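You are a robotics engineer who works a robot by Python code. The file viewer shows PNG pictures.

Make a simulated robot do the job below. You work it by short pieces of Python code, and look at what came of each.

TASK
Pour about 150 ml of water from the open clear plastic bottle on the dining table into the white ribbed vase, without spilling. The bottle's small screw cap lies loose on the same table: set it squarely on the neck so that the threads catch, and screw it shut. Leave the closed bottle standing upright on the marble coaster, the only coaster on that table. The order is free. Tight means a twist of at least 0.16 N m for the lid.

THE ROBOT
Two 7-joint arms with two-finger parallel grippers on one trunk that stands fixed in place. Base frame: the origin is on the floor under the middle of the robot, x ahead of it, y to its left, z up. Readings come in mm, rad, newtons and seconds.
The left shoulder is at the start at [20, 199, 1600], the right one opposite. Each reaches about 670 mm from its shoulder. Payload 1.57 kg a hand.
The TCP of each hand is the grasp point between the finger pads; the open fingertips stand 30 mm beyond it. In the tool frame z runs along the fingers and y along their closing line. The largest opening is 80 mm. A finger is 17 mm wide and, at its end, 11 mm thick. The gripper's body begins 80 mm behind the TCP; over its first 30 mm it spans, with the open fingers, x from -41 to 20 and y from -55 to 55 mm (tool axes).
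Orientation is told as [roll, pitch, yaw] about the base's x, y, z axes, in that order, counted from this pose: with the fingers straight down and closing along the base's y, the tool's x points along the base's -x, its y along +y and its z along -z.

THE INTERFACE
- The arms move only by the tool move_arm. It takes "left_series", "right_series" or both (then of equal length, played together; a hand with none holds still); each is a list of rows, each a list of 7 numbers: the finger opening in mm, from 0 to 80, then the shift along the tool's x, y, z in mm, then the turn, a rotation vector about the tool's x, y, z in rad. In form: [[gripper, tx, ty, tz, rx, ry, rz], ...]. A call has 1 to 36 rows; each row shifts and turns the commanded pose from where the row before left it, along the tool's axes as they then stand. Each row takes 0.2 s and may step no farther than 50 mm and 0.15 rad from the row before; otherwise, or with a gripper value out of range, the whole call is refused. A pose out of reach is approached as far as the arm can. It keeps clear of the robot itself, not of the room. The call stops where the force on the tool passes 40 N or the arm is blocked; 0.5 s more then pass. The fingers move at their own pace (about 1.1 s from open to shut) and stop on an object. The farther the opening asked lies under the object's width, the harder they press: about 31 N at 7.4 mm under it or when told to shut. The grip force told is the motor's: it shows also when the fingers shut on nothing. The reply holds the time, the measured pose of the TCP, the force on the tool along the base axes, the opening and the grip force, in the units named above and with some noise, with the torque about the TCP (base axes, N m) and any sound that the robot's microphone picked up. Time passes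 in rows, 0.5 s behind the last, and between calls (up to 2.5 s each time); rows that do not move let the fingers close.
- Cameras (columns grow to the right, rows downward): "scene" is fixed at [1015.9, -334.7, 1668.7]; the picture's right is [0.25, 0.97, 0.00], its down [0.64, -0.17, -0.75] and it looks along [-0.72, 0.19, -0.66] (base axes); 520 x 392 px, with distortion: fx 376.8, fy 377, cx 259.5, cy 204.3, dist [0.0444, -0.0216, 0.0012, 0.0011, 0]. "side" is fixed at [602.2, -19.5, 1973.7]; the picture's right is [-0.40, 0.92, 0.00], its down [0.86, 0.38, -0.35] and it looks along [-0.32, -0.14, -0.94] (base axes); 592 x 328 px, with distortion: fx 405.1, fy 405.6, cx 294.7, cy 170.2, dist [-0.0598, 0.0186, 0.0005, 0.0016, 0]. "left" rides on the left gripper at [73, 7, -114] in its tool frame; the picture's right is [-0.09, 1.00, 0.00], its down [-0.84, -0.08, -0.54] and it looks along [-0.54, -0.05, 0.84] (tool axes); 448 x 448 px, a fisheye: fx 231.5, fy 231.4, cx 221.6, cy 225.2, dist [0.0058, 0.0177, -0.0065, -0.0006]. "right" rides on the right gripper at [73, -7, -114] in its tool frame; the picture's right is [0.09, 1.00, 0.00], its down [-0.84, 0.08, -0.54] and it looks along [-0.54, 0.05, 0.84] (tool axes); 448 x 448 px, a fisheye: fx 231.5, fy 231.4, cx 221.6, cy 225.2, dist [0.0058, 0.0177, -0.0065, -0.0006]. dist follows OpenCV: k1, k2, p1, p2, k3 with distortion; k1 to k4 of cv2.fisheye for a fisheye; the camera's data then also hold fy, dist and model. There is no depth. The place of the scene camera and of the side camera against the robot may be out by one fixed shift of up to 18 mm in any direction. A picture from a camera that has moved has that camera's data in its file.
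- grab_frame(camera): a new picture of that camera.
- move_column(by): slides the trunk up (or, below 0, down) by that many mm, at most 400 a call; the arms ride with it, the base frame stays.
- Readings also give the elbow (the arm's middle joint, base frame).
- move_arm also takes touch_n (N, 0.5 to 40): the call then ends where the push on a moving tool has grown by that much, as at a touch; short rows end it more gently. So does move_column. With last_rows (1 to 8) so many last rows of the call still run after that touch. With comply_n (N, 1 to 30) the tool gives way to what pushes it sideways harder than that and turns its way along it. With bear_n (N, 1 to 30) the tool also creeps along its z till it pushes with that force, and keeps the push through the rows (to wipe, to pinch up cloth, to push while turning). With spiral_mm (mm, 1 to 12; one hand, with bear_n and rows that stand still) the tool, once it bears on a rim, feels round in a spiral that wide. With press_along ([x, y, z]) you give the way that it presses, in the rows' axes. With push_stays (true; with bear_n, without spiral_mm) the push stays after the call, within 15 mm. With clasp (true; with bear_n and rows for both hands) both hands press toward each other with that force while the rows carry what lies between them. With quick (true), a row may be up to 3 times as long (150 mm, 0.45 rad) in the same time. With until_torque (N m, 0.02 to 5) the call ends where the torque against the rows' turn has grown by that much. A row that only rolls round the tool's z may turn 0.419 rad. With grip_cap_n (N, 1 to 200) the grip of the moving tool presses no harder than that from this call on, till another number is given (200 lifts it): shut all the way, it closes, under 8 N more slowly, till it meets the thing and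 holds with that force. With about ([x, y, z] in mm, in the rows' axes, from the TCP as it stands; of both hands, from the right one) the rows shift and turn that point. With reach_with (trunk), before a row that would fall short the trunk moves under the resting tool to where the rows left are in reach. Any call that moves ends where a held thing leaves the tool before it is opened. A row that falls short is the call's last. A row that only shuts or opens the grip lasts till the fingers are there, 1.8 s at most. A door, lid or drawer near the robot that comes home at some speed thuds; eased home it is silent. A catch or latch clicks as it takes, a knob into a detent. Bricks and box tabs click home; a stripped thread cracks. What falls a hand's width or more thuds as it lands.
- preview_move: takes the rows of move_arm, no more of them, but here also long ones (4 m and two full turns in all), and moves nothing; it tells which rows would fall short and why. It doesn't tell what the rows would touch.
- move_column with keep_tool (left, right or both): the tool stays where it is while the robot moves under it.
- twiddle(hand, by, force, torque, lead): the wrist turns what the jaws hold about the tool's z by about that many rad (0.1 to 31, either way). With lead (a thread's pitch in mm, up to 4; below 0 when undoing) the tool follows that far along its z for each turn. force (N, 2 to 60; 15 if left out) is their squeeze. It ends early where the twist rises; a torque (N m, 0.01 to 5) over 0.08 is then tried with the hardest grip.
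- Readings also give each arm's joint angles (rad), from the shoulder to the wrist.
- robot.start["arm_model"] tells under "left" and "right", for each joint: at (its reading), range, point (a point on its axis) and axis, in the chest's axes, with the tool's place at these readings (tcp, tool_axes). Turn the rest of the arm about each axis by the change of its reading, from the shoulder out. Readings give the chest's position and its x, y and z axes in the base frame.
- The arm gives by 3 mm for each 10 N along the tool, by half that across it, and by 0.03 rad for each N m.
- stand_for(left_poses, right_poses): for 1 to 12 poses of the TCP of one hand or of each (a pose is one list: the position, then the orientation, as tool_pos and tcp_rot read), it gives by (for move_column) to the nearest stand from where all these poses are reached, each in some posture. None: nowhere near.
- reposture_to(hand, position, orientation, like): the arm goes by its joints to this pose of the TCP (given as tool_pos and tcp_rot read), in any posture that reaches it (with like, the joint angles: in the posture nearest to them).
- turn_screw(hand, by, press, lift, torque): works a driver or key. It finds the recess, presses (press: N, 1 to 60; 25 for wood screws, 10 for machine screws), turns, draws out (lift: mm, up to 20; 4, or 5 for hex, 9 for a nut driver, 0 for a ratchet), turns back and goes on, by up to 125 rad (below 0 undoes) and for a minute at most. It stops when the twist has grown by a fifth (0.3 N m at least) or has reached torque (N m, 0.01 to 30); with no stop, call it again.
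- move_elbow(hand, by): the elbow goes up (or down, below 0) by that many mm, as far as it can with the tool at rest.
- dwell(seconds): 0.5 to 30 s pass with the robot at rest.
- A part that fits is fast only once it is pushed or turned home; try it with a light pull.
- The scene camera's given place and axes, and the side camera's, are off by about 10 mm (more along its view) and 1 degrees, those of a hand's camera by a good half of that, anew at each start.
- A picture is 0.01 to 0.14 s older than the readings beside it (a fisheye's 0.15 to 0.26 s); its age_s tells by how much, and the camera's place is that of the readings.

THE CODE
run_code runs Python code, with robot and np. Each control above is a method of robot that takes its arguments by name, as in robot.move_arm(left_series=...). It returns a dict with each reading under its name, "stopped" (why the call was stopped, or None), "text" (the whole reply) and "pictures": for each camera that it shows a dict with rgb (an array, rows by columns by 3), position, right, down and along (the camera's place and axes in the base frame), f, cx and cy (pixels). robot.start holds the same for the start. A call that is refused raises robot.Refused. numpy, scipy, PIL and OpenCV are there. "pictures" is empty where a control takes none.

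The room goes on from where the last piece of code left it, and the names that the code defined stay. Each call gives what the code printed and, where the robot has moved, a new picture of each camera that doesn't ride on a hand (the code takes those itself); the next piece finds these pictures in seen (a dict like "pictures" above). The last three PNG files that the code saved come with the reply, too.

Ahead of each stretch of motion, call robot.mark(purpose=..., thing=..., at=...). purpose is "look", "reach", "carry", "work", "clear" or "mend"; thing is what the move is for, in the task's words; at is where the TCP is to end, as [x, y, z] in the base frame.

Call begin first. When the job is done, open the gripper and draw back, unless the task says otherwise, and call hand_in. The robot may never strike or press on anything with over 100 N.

Request:
begin()

```text
The code runs in /workdir/runs/start0.
t: 0.0
left_tool_pos: [397.6, 296.2, 1317.9]
left_tcp_rot: [-0.001, -0.002, 0.001]
left_wrist_force: [0.1, -0.4, -0.3]
left_wrist_torque: [0.02, -0.02, 0.0]
left_width: 79.9
left_grip_force: 0.1
left_joint angles: [1.091, 0.829, -1.079, 1.319, 1.232, -1.609, 0.405]
left_elbow: [185.7, 357.4, 1527.9]
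right_tool_pos: [277.5, -316.9, 1294.4]
right_tcp_rot: [-0.002, 0.0, 0.002]
right_wrist_force: [0.5, 1.0, -0.3]
right_wrist_torque: [0.0, -0.02, 0.02]
right_width: 80.2
right_grip_force: 0.1
right_joint angles: [0.365, 1.171, -0.532, 1.963, 1.175, -1.592, 0.562]
right_elbow: [77.5, -412.9, 1510.1]
trunk travel left (down, up): [-975.0, 265.0]
chest position: [-0.1, 0.9, 1599.9]
chest axes: [[1.0, 0.0004, 0.0], [-0.0004, 1.0, 0.0], [0.0, 0.0, 1.0]]
at 0 s; pictures: scene, side
```

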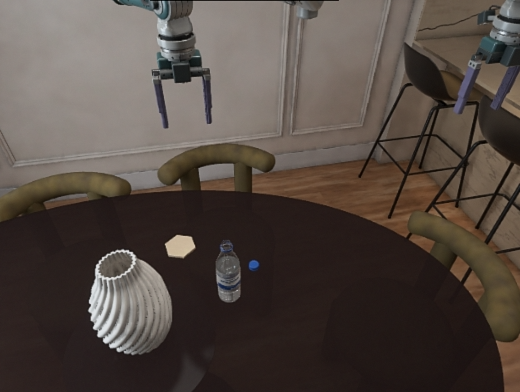

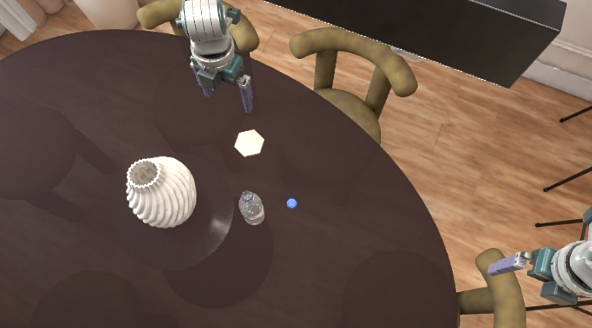

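```python
import json, os
from PIL import Image
s=robot.start
for k,v in s.items():
    if k not in('pictures','text'): print(k, v)
for k,p in s['pictures'].items():
    print(k,{a:(b if a!='rgb' else b.shape) for a,b in p.items()})
print(os.listdir('.'))
def up(rgb,box,sc,name):
    im=Image.fromarray(rgb).crop(box); im=im.resize((im.width*sc,im.height*sc),Image.BICUBIC); im.save(name)
up(s['pictures']['scene']['rgb'],(70,210,290,370),5,'a.png')
up(s['pictures']['side']['rgb'],(110,110,320,260),5,'b.png')
```

```text
stopped None
t 0.0
left_tool_pos [397.6, 296.2, 1317.9]
left_tcp_rot [-0.001, -0.002, 0.001]
left_wrist_force [0.1, -0.4, -0.3]
left_wrist_torque [0.02, -0.02, 0.0]
left_width 79.9
left_grip_force 0.1
left_joint angles [1.091, 0.829, -1.079, 1.319, 1.232, -1.609, 0.405]
left_elbow [185.7, 357.4, 1527.9]
right_tool_pos [277.5, -316.9, 1294.4]
right_tcp_rot [-0.002, 0.0, 0.002]
right_wrist_force [0.5, 1.0, -0.3]
right_wrist_torque [0.0, -0.02, 0.02]
right_width 80.2
right_grip_force 0.1
right_joint angles [0.365, 1.171, -0.532, 1.963, 1.175, -1.592, 0.562]
right_elbow [77.5, -412.9, 1510.1]
trunk travel left (down, up) [-975.0, 265.0]
chest position [-0.1, 0.9, 1599.9]
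chest axes [[1.0, 0.0004, 0.0], [-0.0004, 1.0, 0.0], [0.0, 0.0, 1.0]]
arm_model {'left': {'at': [1.09083, 0.82851, -1.07792, 1.31982, 1.23203, -1.60972, 0.40509], 'range': [[-1.15192, 2.96706], [-0.40143, 2.56563], [-2.56563, 2.56563], [0.03491, 2.51327], [-2.86234, 2.86234], [-2.00713, 2.00713], [-3.00197, 3.00197]], 'point': [[20.0, 137.8, 0.0], [20.0, 198.9, 0.0], [63.0, 251.8, -22.4], [184.2, 359.6, -71.5], [259.2, 354.4, -77.5], [397.1, 295.2, -71.6], [397.1, 295.2, -126.6]], 'axis': [[0.0, -1.0, 0.0], [0.4617, 0.0, 0.8871], [-0.5996, -0.737, 0.3121], [-0.0974, -0.3199, -0.9424], [-0.9184, 0.3939, -0.0388], [-0.3942, -0.919, 0.0], [0.0001, 0.0, 1.0]], 'slides': [False, False, False, False, False, False, False], 'tcp': [397.0, 295.2, -281.6], 'tool_axes': [[-1.0, 0.0, 0.0001], [0.0, 1.0, 0.0], [-0.0001, 0.0, -1.0]]}, 'right': {'at': [0.36495, 1.17129, -0.53163, 1.9628, 1.17496, -1.59157, 0.56217], 'range': [[-1.15192, 2.96706], [-0.40143, 2.56563], [-2.56563, 2.56563], [0.03491, 2.51327], [-2.86234, 2.86234], [-2.00713, 2.00713], [-3.00197, 3.00197]], 'point': [[20.0, -137.8, 0.0], [20.0, -198.9, 0.0], [30.0, -265.0, -26.1], [78.7, -414.1, -90.3], [151.5, -396.7, -99.0], [278.4, -316.5, -96.0], [278.4, -316.6, -151.0]], 'axis': [[0.0, -1.0, 0.0], [-0.9341, 0.0, -0.3569], [0.1388, -0.9212, -0.3634], [0.1901, -0.3353, 0.9227], [0.8451, 0.5342, 0.02], [0.5343, -0.8453, 0.0006], [-0.0003, -0.0009, -1.0]], 'slides': [False, False, False, False, False, False, False], 'tcp': [278.3, -316.7, -306.0], 'tool_axes': [[-1.0, -0.0015, 0.0003], [-0.0015, 1.0, -0.0009], [-0.0003, -0.0009, -1.0]]}}
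scene {'position': array([1015.9, -334.7, 1668.7]), 'right': array([0.25  , 0.9683, 0.    ]), 'down': array([ 0.6435, -0.1661, -0.7472]), 'along': array([-0.7235,  0.1868, -0.6646]), 'f': 376.8, 'cx': 259.5, 'cy': 204.3, 'fy': 377.0, 'dist': array([ 0.0444, -0.0216,  0.0012,  0.0011,  0.    ]), 'model': 'radial', 'age_s': 0.076, 'rgb': (392, 520, 3)}
right {'position': array([ 206.6, -321.5, 1407.3]), 'right': array([-9.320e-02,  9.957e-01, -1.000e-04]), 'down': array([0.8367, 0.0783, 0.542 ]), 'along': array([ 0.5396,  0.0503, -0.8404]), 'f': 231.5, 'cx': 221.6, 'cy': 225.2, 'fy': 231.4, 'dist': array([ 0.0058,  0.0177, -0.0065, -0.0006]), 'model': 'fisheye', 'age_s': 0.204, 'rgb': (448, 448, 3)}
left {'position': array([ 323. ,  301.3, 1432.4]), 'right': array([9.220e-02, 9.958e-01, 6.000e-04]), 'down': array([ 0.8365, -0.0778,  0.5424]), 'along': array([ 0.5402, -0.0495, -0.8401]), 'f': 231.5, 'cx': 221.6, 'cy': 225.2, 'fy': 231.4, 'dist': array([ 0.0058,  0.0177, -0.0065, -0.0006]), 'model': 'fisheye', 'age_s': 0.184, 'rgb': (448, 448, 3)}
side {'position': array([ 602.2,  -19.5, 1973.7]), 'right': array([-0.4029,  0.9153,  0.    ]), 'down': array([ 0.8572,  0.3773, -0.3505]), 'along': array([-0.3208, -0.1412, -0.9366]), 'f': 405.1, 'cx': 294.7, 'cy': 170.2, 'fy': 405.6, 'dist': array([-0.0598,  0.0186,  0.0005,  0.0016,  0.    ]), 'model': 'radial', 'age_s': 0.095, 'rgb': (328, 592, 3)}
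['now.json', '.link', '.new', '.mark', '.shown', 'printed.txt', 'pics']
at 0 s; pictures: a.png, b.png
```

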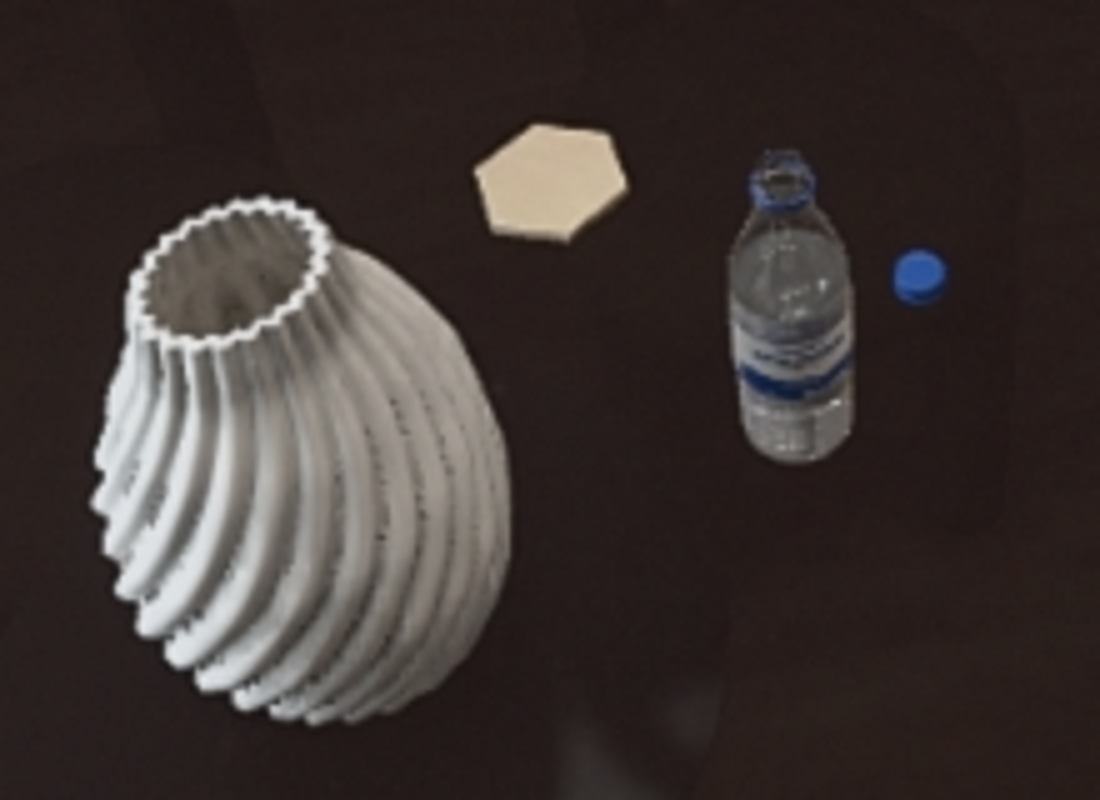

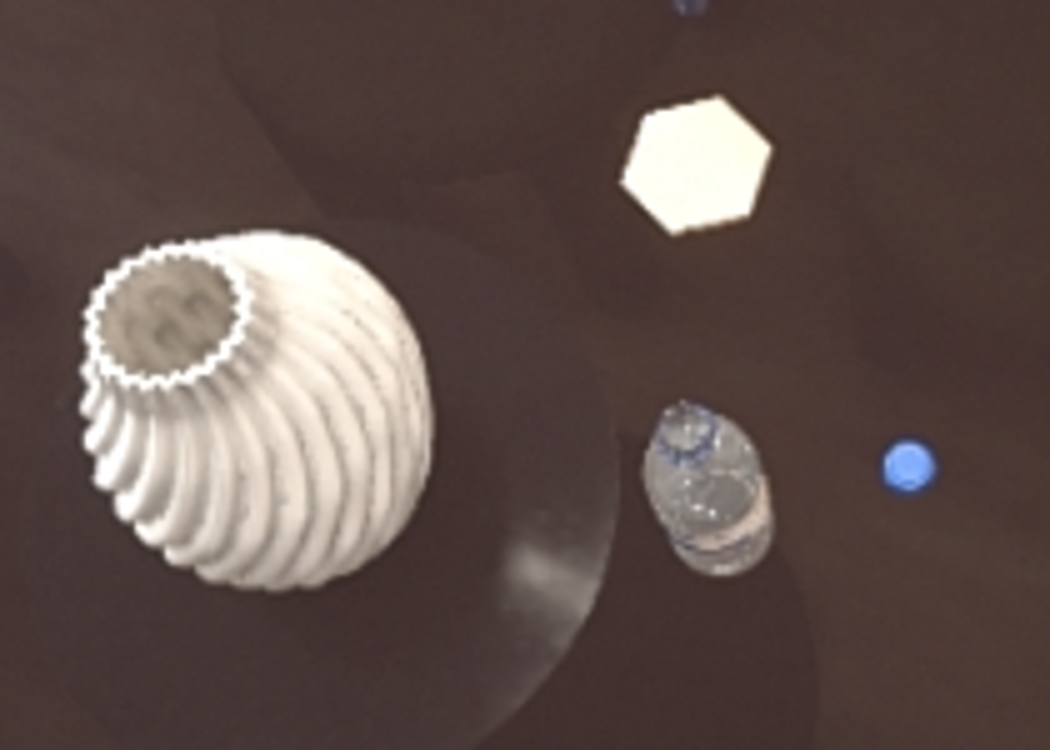

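```python
up(s['pictures']['left']['rgb'],(0,0,448,448),2,'a.png')
up(s['pictures']['right']['rgb'],(0,0,448,448),2,'b.png')
im=(np.clip((s['pictures']['side']['rgb']/255.)**0.6,0,1)*255).astype(np.uint8)
up(im,(0,0,592,328),2,'c.png')
```

```text
at 0 s; pictures: a.png, b.png, c.png
```

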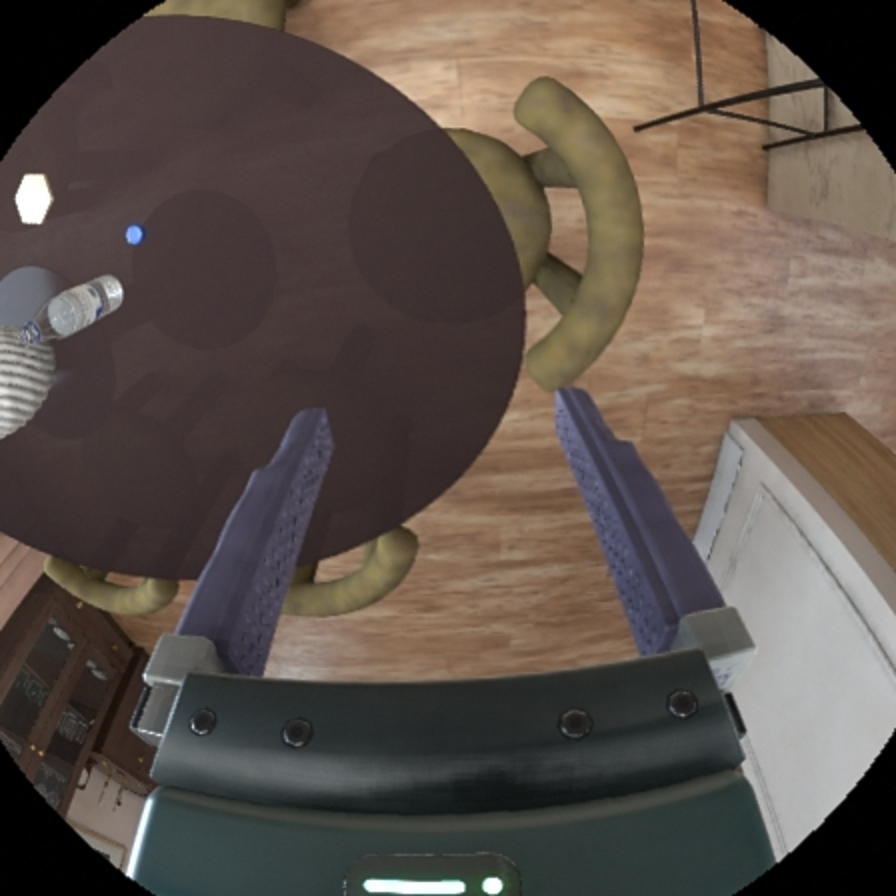

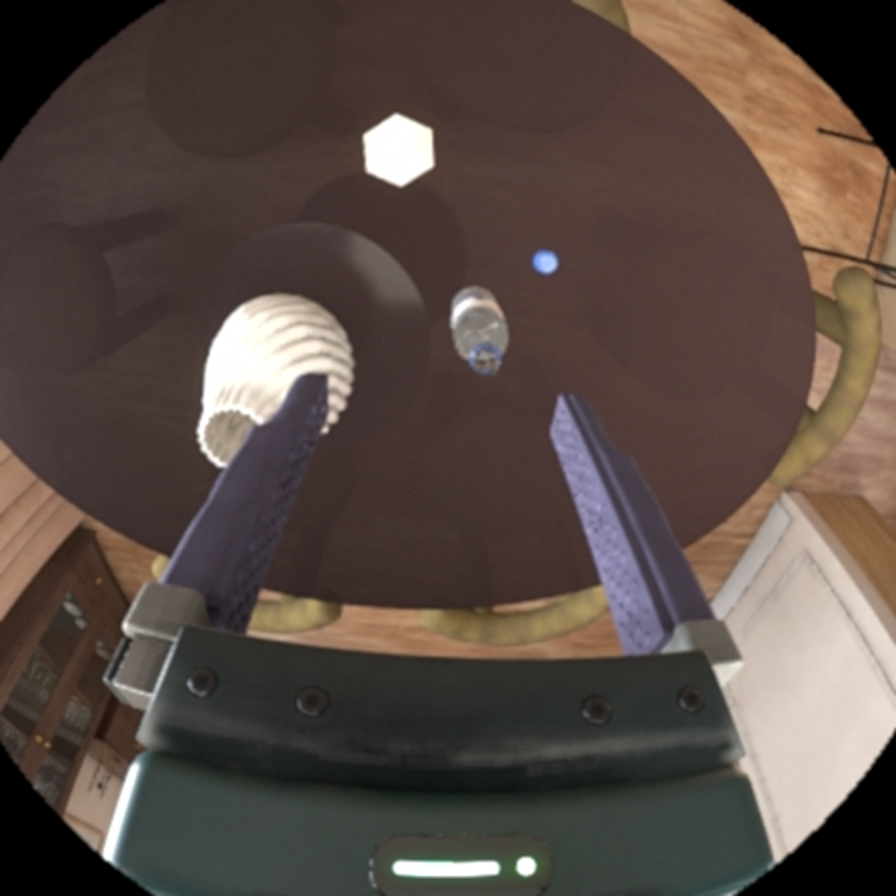

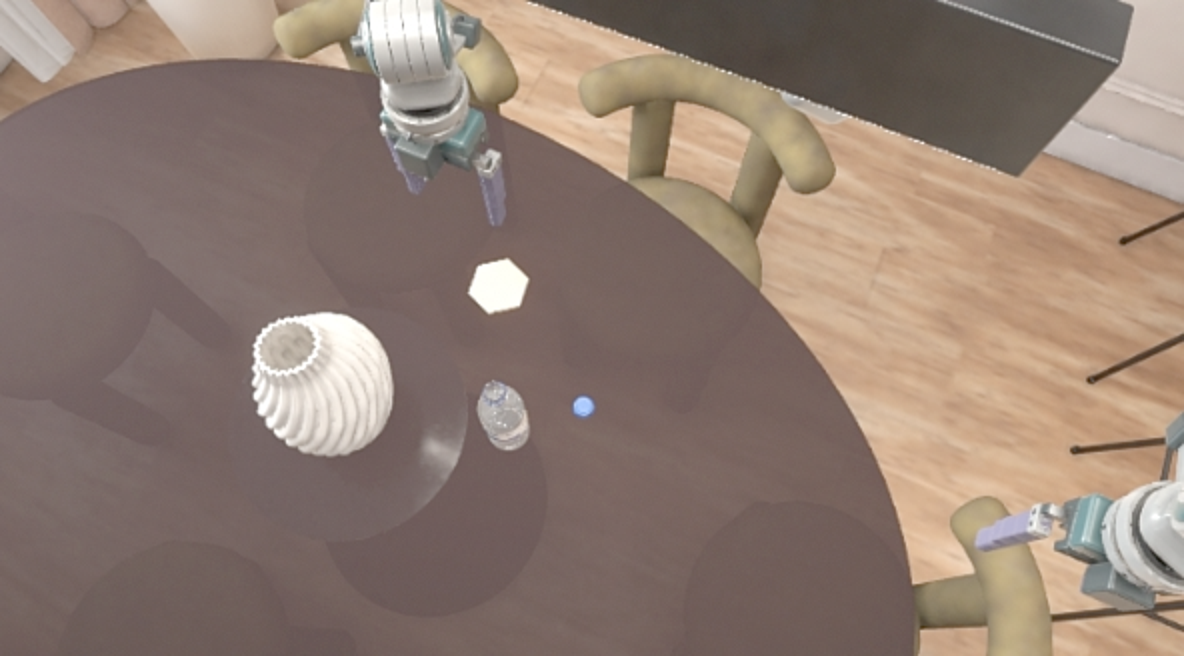

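```python
import cv2
from scipy.spatial.transform import Rotation as Rot
from scipy.optimize import least_squares
def Kof(p): return np.array([[p['f'],0,p['cx']],[0,p['fy'],p['cy']],[0,0,1.]])
def Rof(p): return np.array([p['right'],p['down'],p['along']])
def ray(p,uv):
    uv=np.array(uv,float).reshape(-1,1,2)
    if p['model']=='fisheye': n=cv2.fisheye.undistortPoints(uv,Kof(p),np.array(p['dist'],float))
    else: n=cv2.undistortPoints(uv,Kof(p),np.array(p['dist'],float))
    n=n.reshape(-1,2); d=np.c_[n,np.ones(len(n))]@Rof(p)
    d/=np.linalg.norm(d,axis=1)[:,None]
    return d[0] if len(d)==1 else d
def proj(p,X):
    X=np.array(X,float).reshape(-1,3); c=(X-p['position'])@Rof(p).T
    if p['model']=='fisheye':
        r=np.hypot(c[:,0],c[:,1]); th=np.arctan2(r,c[:,2]); k=p['dist']
        td=th*(1+k[0]*th**2+k[1]*th**4+k[2]*th**6+k[3]*th**8)
        uv=np.c_[p['f']*td*c[:,0]/np.maximum(r,1e-9)+p['cx'],p['fy']*td*c[:,1]/np.maximum(r,1e-9)+p['cy']]
    else:
        uv=cv2.projectPoints(c,np.zeros(3),np.zeros(3),Kof(p),np.array(p['dist'],float))[0].reshape(-1,2)
    return uv[0] if len(uv)==1 else uv
def tri(obs):
    A=np.zeros((3,3));b=np.zeros(3)
    for p,uv in obs:
        d=ray(p,uv);M=np.eye(3)-np.outer(d,d);A+=M;b+=M@p['position']
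    X=np.linalg.solve(A,b)
    return X,[np.round(proj(p,X)-uv,1) for p,uv in obs]
def onz(p,uv,z):
    d=ray(p,uv); return p['position']+d*(z-p['position'][2])/d[2]
P0=s['pictures']
from PIL import ImageDraw
def zoom(p,box,sc,name=None,gamma=1.0,grid=10,pts=None,lines=None):
    rgb=p['rgb'] if isinstance(p,dict) else p
    rgb=(np.clip((rgb/255.)**gamma,0,1)*255).astype(np.uint8)
    im=Image.fromarray(rgb).crop(box); im=im.resize((im.width*sc,im.height*sc),Image.BICUBIC)
    d=ImageDraw.Draw(im)
    T=lambda u,v:((u-box[0]+.5)*sc-.5,(v-box[1]+.5)*sc-.5)
    if grid:
        for u in range((box[0]//grid+1)*grid,box[2],grid):
            x,_=T(u,0); d.line([(x,0),(x,8)],fill=(255,255,0)); d.text((x+2,8),str(u),fill=(255,255,0))
        for v in range((box[1]//grid+1)*grid,box[3],grid):
            _,y=T(0,v); d.line([(0,y),(8,y)],fill=(255,255,0)); d.text((10,y-5),str(v),fill=(255,255,0))
    if pts is not None:
        for u,v in np.array(pts).reshape(-1,2):
            x,y=T(u,v); d.ellipse([x-1.5,y-1.5,x+1.5,y+1.5],fill=(255,0,0))
    if lines is not None:
        for L in lines:
            d.line([T(u,v) for u,v in L],fill=(0,255,0))
    if name: im.save(name)
    return im
def blob(p,box,fn):
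    a=p['rgb'][box[1]:box[3],box[0]:box[2]].astype(float); w=fn(a); w=np.clip(w,0,None)
    w=np.clip((w-0.3*w.max())/(0.4*w.max()),0,1)
    yy,xx=np.mgrid[box[1]:box[3],box[0]:box[2]]
    return np.array([(w*xx).sum()/w.sum(),(w*yy).sum()/w.sum()]),w.sum()
blue=lambda a:a[...,2]-a[...,0]
br=lambda a:a[...,1]-np.median(a[...,1][0])
capo={'scene':blob(P0['scene'],(244,255,264,275),blue),'side':blob(P0['side'],(282,193,302,213),blue),'right':blob(P0['right'],(262,120,283,141),blue),'left':blob(P0['left'],(58,107,78,127),blue)}
coo={'scene':blob(P0['scene'],(160,230,200,262),br),'side':blob(P0['side'],(230,124,270,162),br),'right':blob(P0['right'],(176,52,224,98),br),'left':blob(P0['left'],(4,82,32,118),br)}
print(capo,coo)
for o in (capo,coo):
    print(tri([(P0[k],v[0]) for k,v in o.items()]))
    print(' hands',tri([(P0[k],o[k][0]) for k in('left','right')]))
    print(' fixed',tri([(P0[k],o[k][0]) for k in('scene','side')]))
ims=[zoom(P0['scene'],(205,230,255,310),10,gamma=.7),zoom(P0['side'],(228,170,278,250),10,gamma=.7),zoom(P0['right'],(215,125,265,205),10,gamma=.7)]
W=Image.new('RGB',(1500,800))
for i,im in enumerate(ims): W.paste(im,(500*i,0))
W.save('a.png')
zoom(P0['left'],(0,110,80,190),10,'b.png')
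```

```text
{'scene': (array([253.1529484 , 264.59259828]), np.float64(70.78260869565219)), 'side': (array([291.21874832, 202.95578834]), np.float64(73.86904761904762)), 'right': (array([271.77688879, 130.30300606]), np.float64(95.09782608695653)), 'left': (array([ 67.0992249 , 116.72594734]), np.float64(60.65671641791045))} {'scene': (array([179.51397552, 245.79675179]), np.float64(499.8235294117647)), 'side': (array([248.78799326, 142.5860299 ]), np.float64(571.0150753768844)), 'right': (array([198.90707058,  74.6411928 ]), np.float64(967.4381188118812)), 'left': (array([16.21633801, 98.95064639]), np.float64(345.3547120418848))}
(array([ 297.13341232, -172.69852282,  774.78153013]), [array([-1.2, -1.4]), array([-2.2,  0.2]), array([1. , 1.4]), array([ 1.7, -1.3])])
 hands (array([ 296.4409476 , -177.48618387,  778.11714489]), [array([-0., -1.]), array([-0.4,  1.1])])
 fixed (array([ 290.2897353 , -168.19522026,  759.12834462]), [array([-0.2, -0.1]), array([0.1, 0.2])])
(array([ 167.21761787, -380.06630442,  777.69519536]), [array([-0.7, -1.4]), array([-1.8, -0.1]), array([1.2, 1.3]), array([ 1.2, -1.1])])
 hands (array([ 166.82379399, -383.45253305,  781.16995722]), [array([-0.1, -0.7]), array([-0.3,  1. ])])
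 fixed (array([ 159.68849078, -378.94398374,  762.91628213]), [array([0., 0.]), array([-0., -0.])])
at 0 s; pictures: a.png, b.png
```

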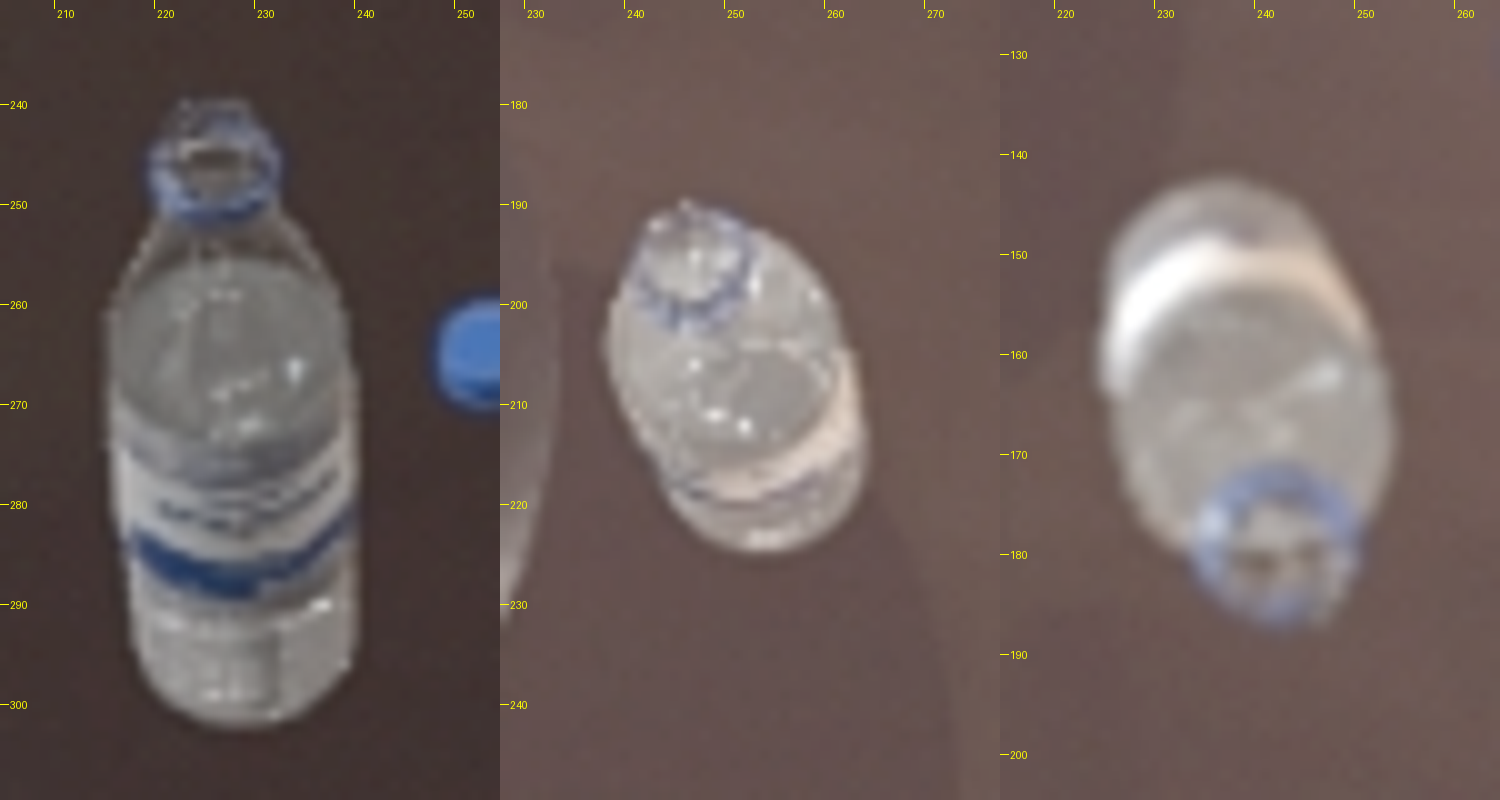

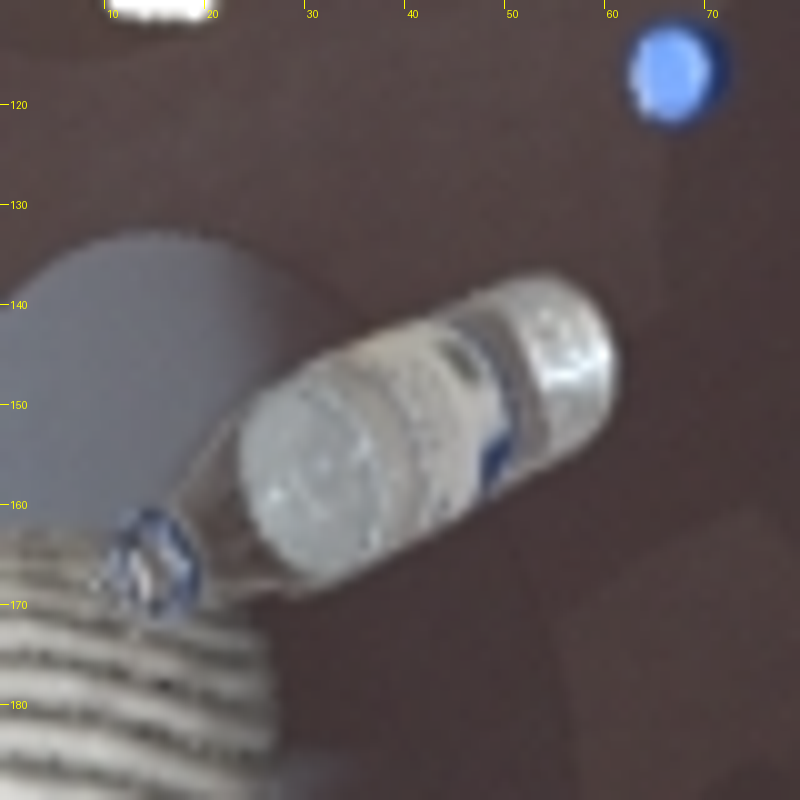

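```python
def tile(ims,name):
    W=Image.new('RGB',(sum(i.width for i in ims),max(i.height for i in ims)));x=0
    for im in ims: W.paste(im,(x,0)); x+=im.width
    W.save(name)
tile([zoom(P0['scene'],(85,240,145,295),9),zoom(P0['side'],(115,148,175,203),9),zoom(P0['right'],(90,190,150,245),9)],'a.png')
def Rt(rpy): return Rot.from_euler('xyz',rpy).as_matrix()@np.diag([-1,1,-1.])
def tips(pos,rpy,w):
    R=Rt(rpy); out=[]
    for sg in(-1,1):
        for y in (w/2,w/2+11):
            for x in(-8.5,8.5):
                out.append(np.array(pos)+R@np.array([x,sg*y,30]))
    return np.array(out)
tR=tips(s['right_tool_pos'],s['right_tcp_rot'],80);tL=tips(s['left_tool_pos'],s['left_tcp_rot'],80)
tile([zoom(P0['scene'],(140,50,230,140),8,pts=proj(P0['scene'],tR)),zoom(P0['scene'],(440,40,520,130),8,pts=proj(P0['scene'],tL))],'b.png')
tile([zoom(P0['side'],(180,40,270,130),8,pts=proj(P0['side'],tR)),zoom(P0['side'],(475,230,565,320),8,pts=proj(P0['side'],tL))],'c.png')
```

```text
at 0 s; pictures: a.png, b.png, c.png
```

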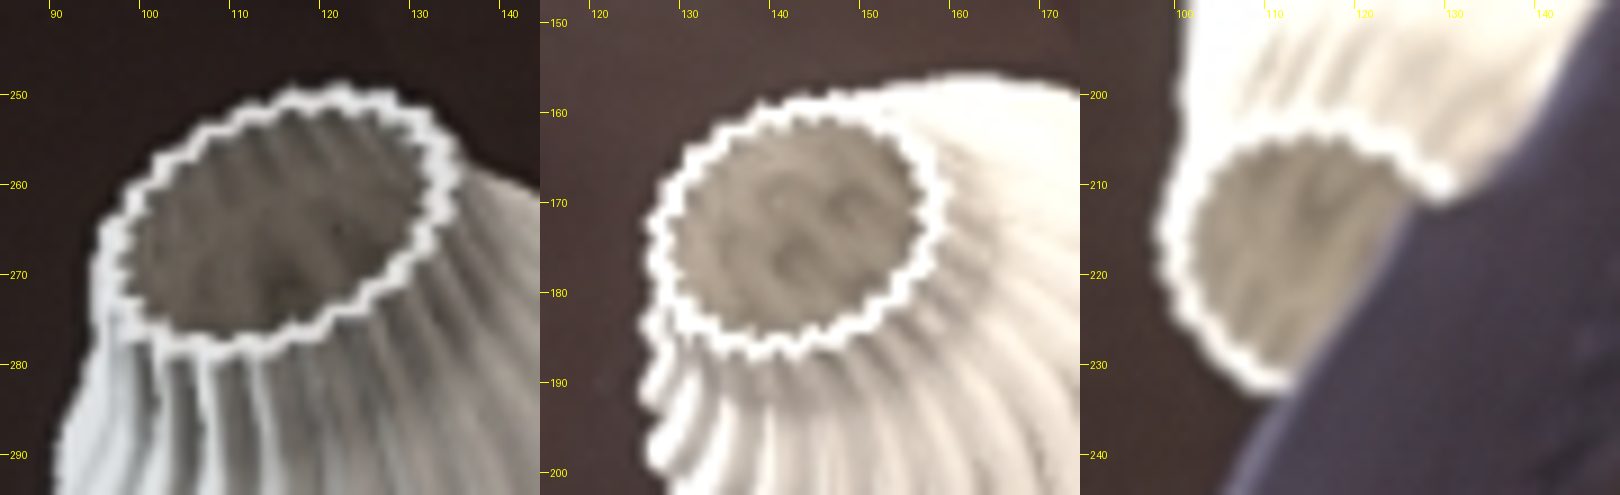

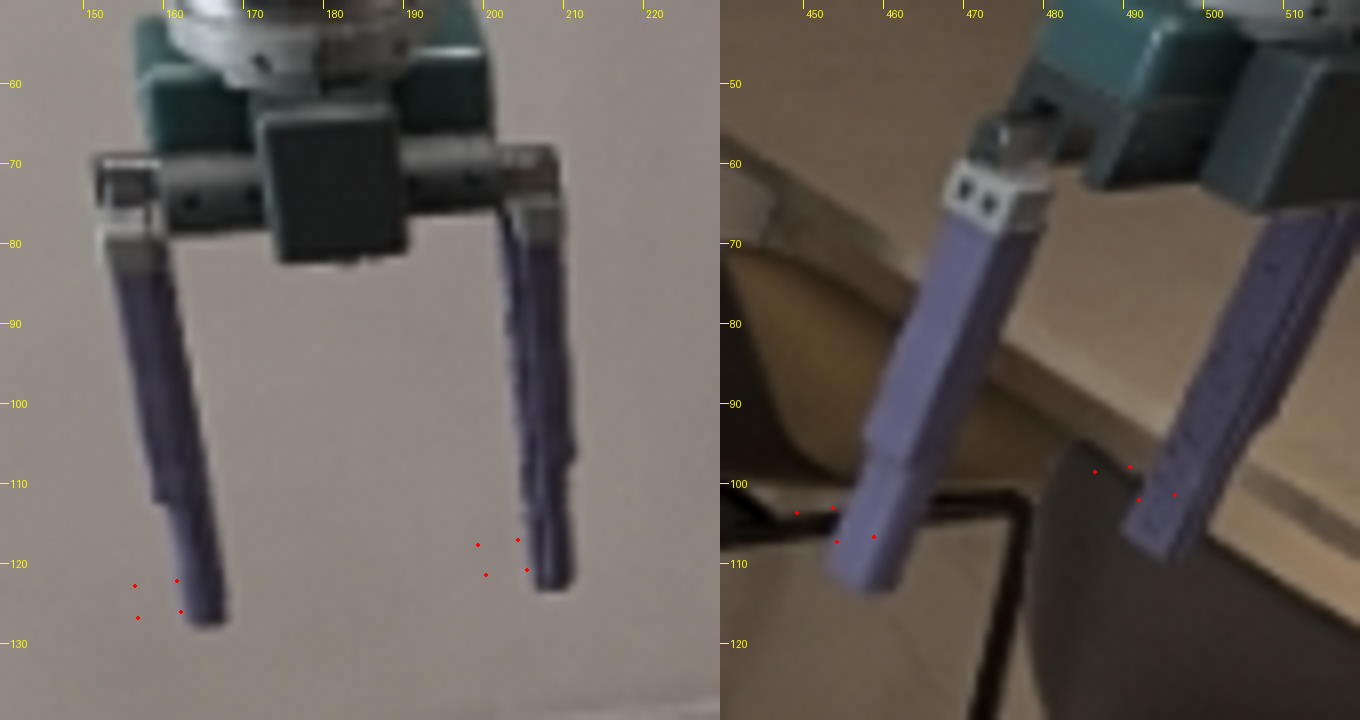

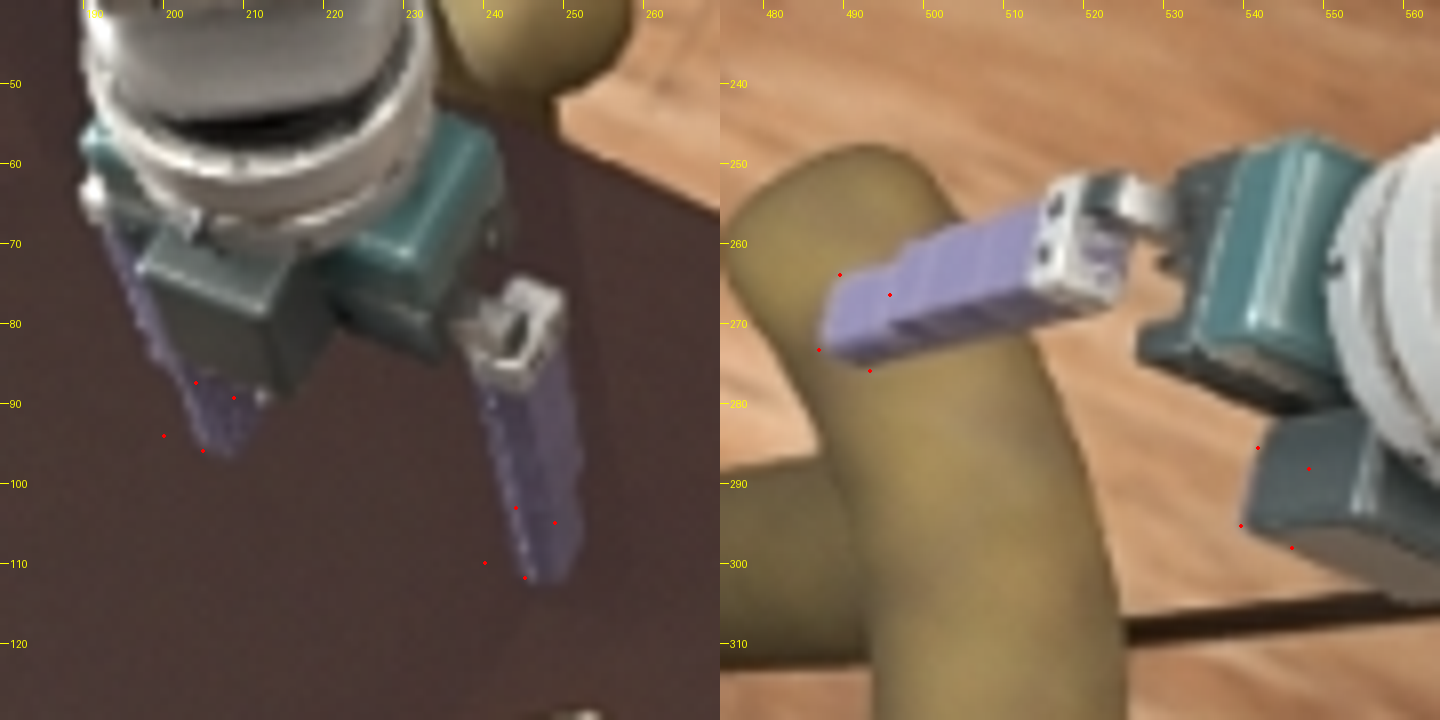

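```python
tile([zoom(P0['right'],(125,175,185,255),10,pts=proj(P0['right'],tR)),zoom(P0['right'],(265,185,325,265),10,pts=proj(P0['right'],tR))],'a.png')
tile([zoom(P0['left'],(125,190,185,270),10,pts=proj(P0['left'],tL)),zoom(P0['left'],(265,180,325,260),10,pts=proj(P0['left'],tL))],'b.png')
print(proj(P0['right'],tR).round(1),proj(P0['left'],tL).round(1))
tile([zoom(P0['scene'],(158,225,202,269),9),zoom(P0['side'],(227,121,271,165),9),zoom(P0['right'],(177,53,221,97),9),zoom(P0['left'],(0,77,44,121),9)],'c.png')
```

```text
[[161.8 206. ]
 [161.  184.1]
 [147.1 205. ]
 [145.6 183.3]
 [272.6 214.7]
 [277.3 193.6]
 [286.8 215.9]
 [292.1 195.2]] [[171.1 218.1]
 [166.4 197.6]
 [157.2 219.4]
 [151.8 199.2]
 [279.8 209.3]
 [280.5 187.9]
 [294.2 208.2]
 [295.6 187. ]]
at 0 s; pictures: a.png, b.png, c.png
```

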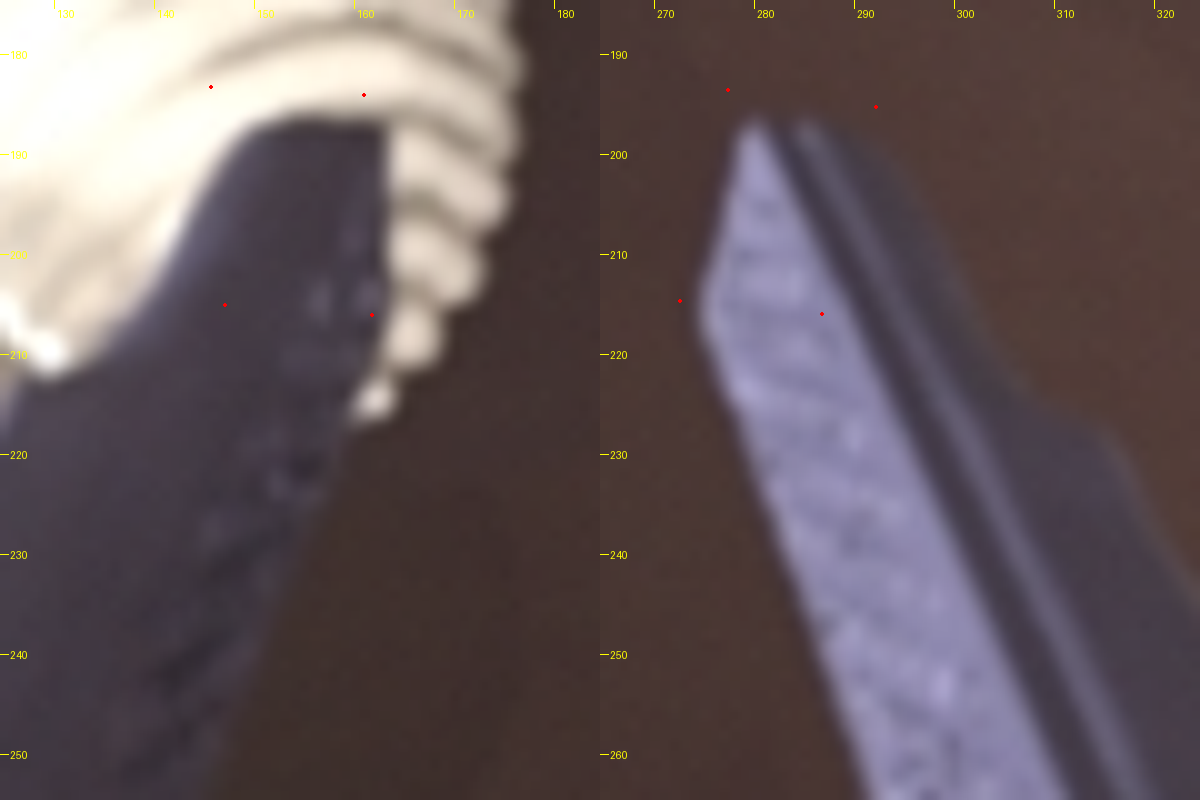

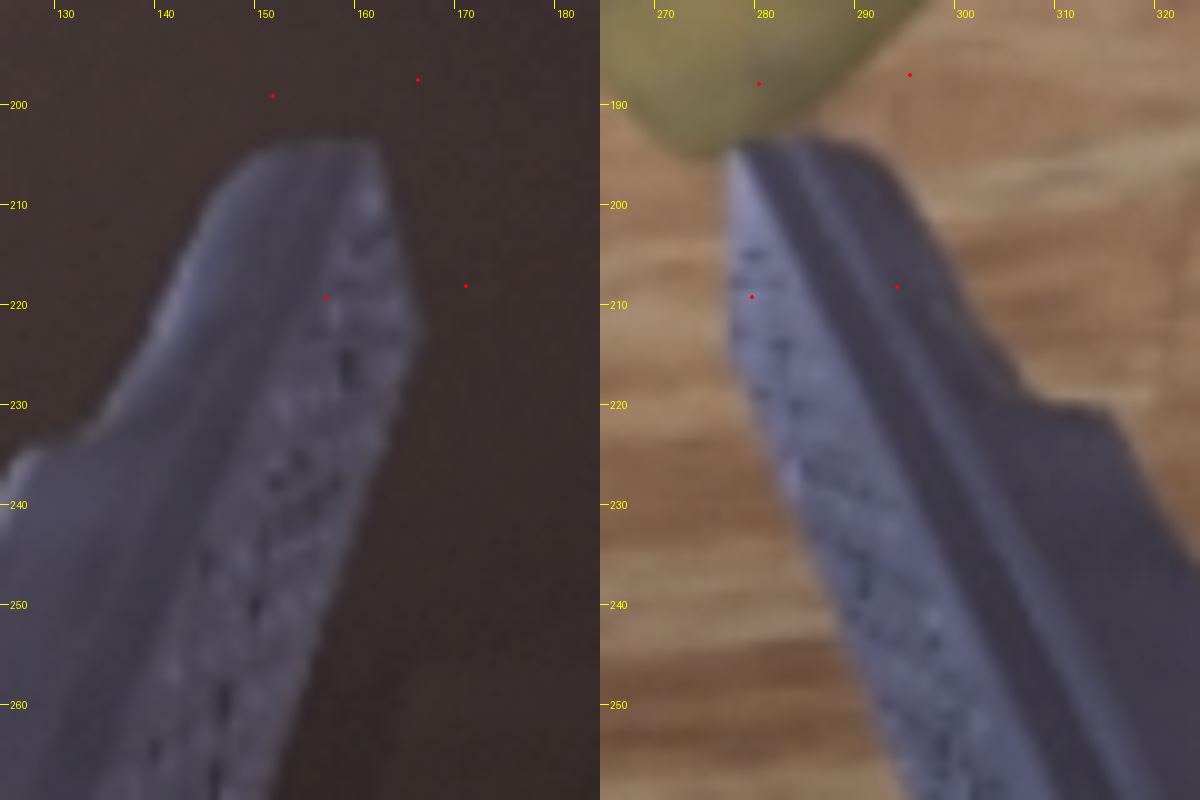

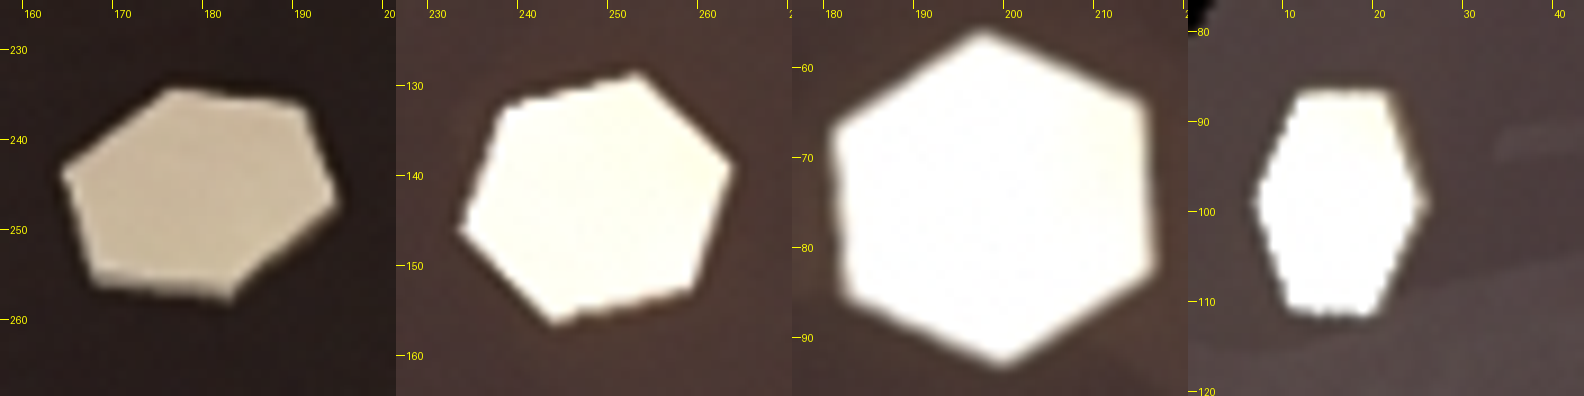

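```python
def corr(p,c):
    # c: 3 shift (camera axes), 3 rotvec (camera axes)
    q=dict(p); R=Rof(p); R2=Rot.from_rotvec(c[3:6]).as_matrix().T@R
    q['position']=p['position']+R.T@c[:3]; q['right'],q['down'],q['along']=R2
    return q
OBS=[] # (camname, pic, landmark name or fixed xyz, uv, sigma)
def ob(cam,pic,L,uv,sg=0.5): OBS.append((cam,{k:v for k,v in pic.items() if k!='rgb'},L,np.array(uv,float),sg))
for k in capo: ob(k,P0[k],'cap',capo[k][0],0.4); ob(k,P0[k],'coaster',coo[k][0],0.4)
for k,uv in dict(scene=(226.0,246.8),side=(246.8,196.5),right=(242.2,179.0),left=(15.2,165.8)).items(): ob(k,P0[k],'ring',uv,0.5)
for k,uv in dict(scene=(115.5,264.3),side=(143.0,172.8)).items(): ob(k,P0[k],'vase',uv,0.5)
ob('right',P0['right'],'vase',(115.2,218.3),1.2)
def tp(pos,rpy,v): return np.array(pos)+Rt(rpy)@np.array(v,float)
pr,rr,pl,rl=s['right_tool_pos'],s['right_tcp_rot'],s['left_tool_pos'],s['left_tcp_rot']
for v,uv in [((7.8,-40,30),(163.3,186.8)),((-7.8,-40,30),(163.5,206.5)),((7.8,40,30),(279,196.5)),((-7.8,40,30),(274.3,215.5))]: ob('right',P0['right'],tp(pr,rr,v),uv,1.0)
for v,uv in [((7.8,-40,30),(162.3,203.7)),((-7.8,-40,30),(167,222.5)),((7.8,40,30),(277.2,193.7)),((-7.8,40,30),(277,214))]: ob('left',P0['left'],tp(pl,rl,v),uv,1.0)
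for cam,(p_,r_),sg_,off in [('scene',(pr,rr),-1,(6,1.3)),('scene',(pr,rr),1,(5.7,2)),('scene',(pl,rl),-1,(3,6.5)),('scene',(pl,rl),1,(2.5,7.3)),('side',(pr,rr),-1,(4.2,.9)),('side',(pr,rr),1,(4.5,1.2)),('side',(pl,rl),-1,(0,0))]:
    X=tp(p_,r_,(0,sg_*45,30)); ob(cam,P0[cam],X,proj(P0[cam],X)+off,0.9)
CAMS=['scene','side','left','right']
def BA(extra=None):
    global C,LM
    names=sorted({o[2] for o in OBS if isinstance(o[2],str)})
    x0=[np.zeros(27)]
    for n in names: x0.append(tri([(o[1],o[3]) for o in OBS if isinstance(o[2],str) and o[2]==n])[0])
    x0=np.concatenate(x0)
    def un(x):
        c={k:np.r_[x[6*i:6*i+3],x[6*i+3:6*i+6]/1000] for i,k in enumerate(CAMS)}
        return c,x[24:27],{n:x[27+3*i:30+3*i] for i,n in enumerate(names)}
    def res(x):
        c,sh,lm=un(x); r=[]
        for cam,p,L,uv,sg in OBS:
            r.append((proj(corr(p,c[cam]),lm[L] if isinstance(L,str) else L)-uv)/sg)
        for k in('scene','side'):
            r.append((c[k][:3]-Rof(P0[k])@sh)/np.array([5,5,9])); r.append(c[k][3:]/0.011)
        for k in('left','right'):
            r.append(c[k][:3]/np.array([3,3,4.5])); r.append(c[k][3:]/0.007)
        r.append(sh/8)
        if extra: r.append(np.array(extra(lm)))
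        return np.concatenate(r)
    o=least_squares(res,x0); C,sh,LM=un(o.x)
    cov=np.linalg.inv(o.jac.T@o.jac); sd=np.sqrt(np.diag(cov))
    for k in CAMS: print(k,C[k][:3].round(1),np.degrees(C[k][3:]).round(2))
    for i,n in enumerate(names): print(n,LM[n].round(1),'+-',sd[27+3*i:30+3*i].round(1))
    print('cost',o.cost,'shift',sh.round(1)); return o
o=BA()
print(o.fun[:2*len(OBS)].reshape(-1,2).round(1).tolist())
def cc(cam,p): return corr(p,C[cam])
Q0={k:cc(k,P0[k]) for k in CAMS}
```

```text
scene [-7.  -2.7 -9.7] [ 0.09 -0.05 -0.94]
side [-4.6 -0.8 -9.8] [ 0.03 -0.11 -0.21]
left [ 1.8 -2.9  1.3] [0.31 0.26 0.1 ]
right [-1.8 -1.5 -0.7] [-0.16  0.19 -0.12]
cap [ 294.6 -174.6  769.7] +- [2.2 1.6 3.9]
coaster [ 163.7 -385.8  768.5] +- [2.6 2.3 4.9]
ring [ 375.6 -263.6  961.2] +- [1.5 1.2 2.5]
vase [ 444.7 -509.4 1043.7] +- [1.8 1.8 2.7]
cost 6.523962129284315 shift [ 2.1 -4.7  5.6]
[[-0.6, 0.2], [0.7, -0.1], [-0.5, -0.3], [0.0, 0.1], [0.7, 0.5], [-0.6, -0.1], [0.3, -0.5], [0.0, 0.1], [-0.1, 0.0], [0.3, 0.2], [-0.0, -0.3], [-0.2, 0.4], [-0.2, 0.1], [0.2, -0.3], [0.4, 0.4], [-0.2, -0.2], [0.2, 0.1], [-0.2, -0.1], [-0.1, -0.0], [0.1, 0.1], [0.0, 0.1], [0.1, 0.1], [-0.2, -0.5], [0.2, 0.1], [-0.1, 0.1], [-0.1, -0.2], [0.1, -0.4], [0.2, 0.4], [-0.7, 0.0], [0.5, 0.1]]
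at 0 s; pictures: none, as the robot has not moved
```

```python
def circ(c,r,n=48,R=np.eye(3)):
    a=np.linspace(0,2*np.pi,n+1); return np.array(c)+np.c_[r*np.cos(a),r*np.sin(a),0*a]@R.T
B=LM['ring'][:2].copy(); V=LM['vase'].copy()
prof=[(763,31),(775,33),(850,33),(900,33),(961,16.5),(975,13)]
boxes={'scene':(205,230,255,310),'side':(228,170,278,250),'right':(215,125,265,205),'left':(0,110,70,190)}
tile([zoom(Q0[k],boxes[k],8,gamma=.7,lines=[proj(Q0[k],circ([*B,z],r)) for z,r in prof]) for k in boxes],'a.png')
vp=[(0,42),(-60,60),(-110,90),(-160,100),(-210,90),(-260,55)]
vb={'scene':(80,240,185,365),'side':(115,140,245,280),'right':(85,105,225,245)}
tile([zoom(Q0[k],vb[k],4,gamma=.7,grid=20,lines=[proj(Q0[k],circ(V+[0,0,z],r)) for z,r in vp]+[proj(Q0[k],circ([V[0],V[1],775],190))]) for k in vb],'b.png')
```

```text
at 0 s; pictures: a.png, b.png
```

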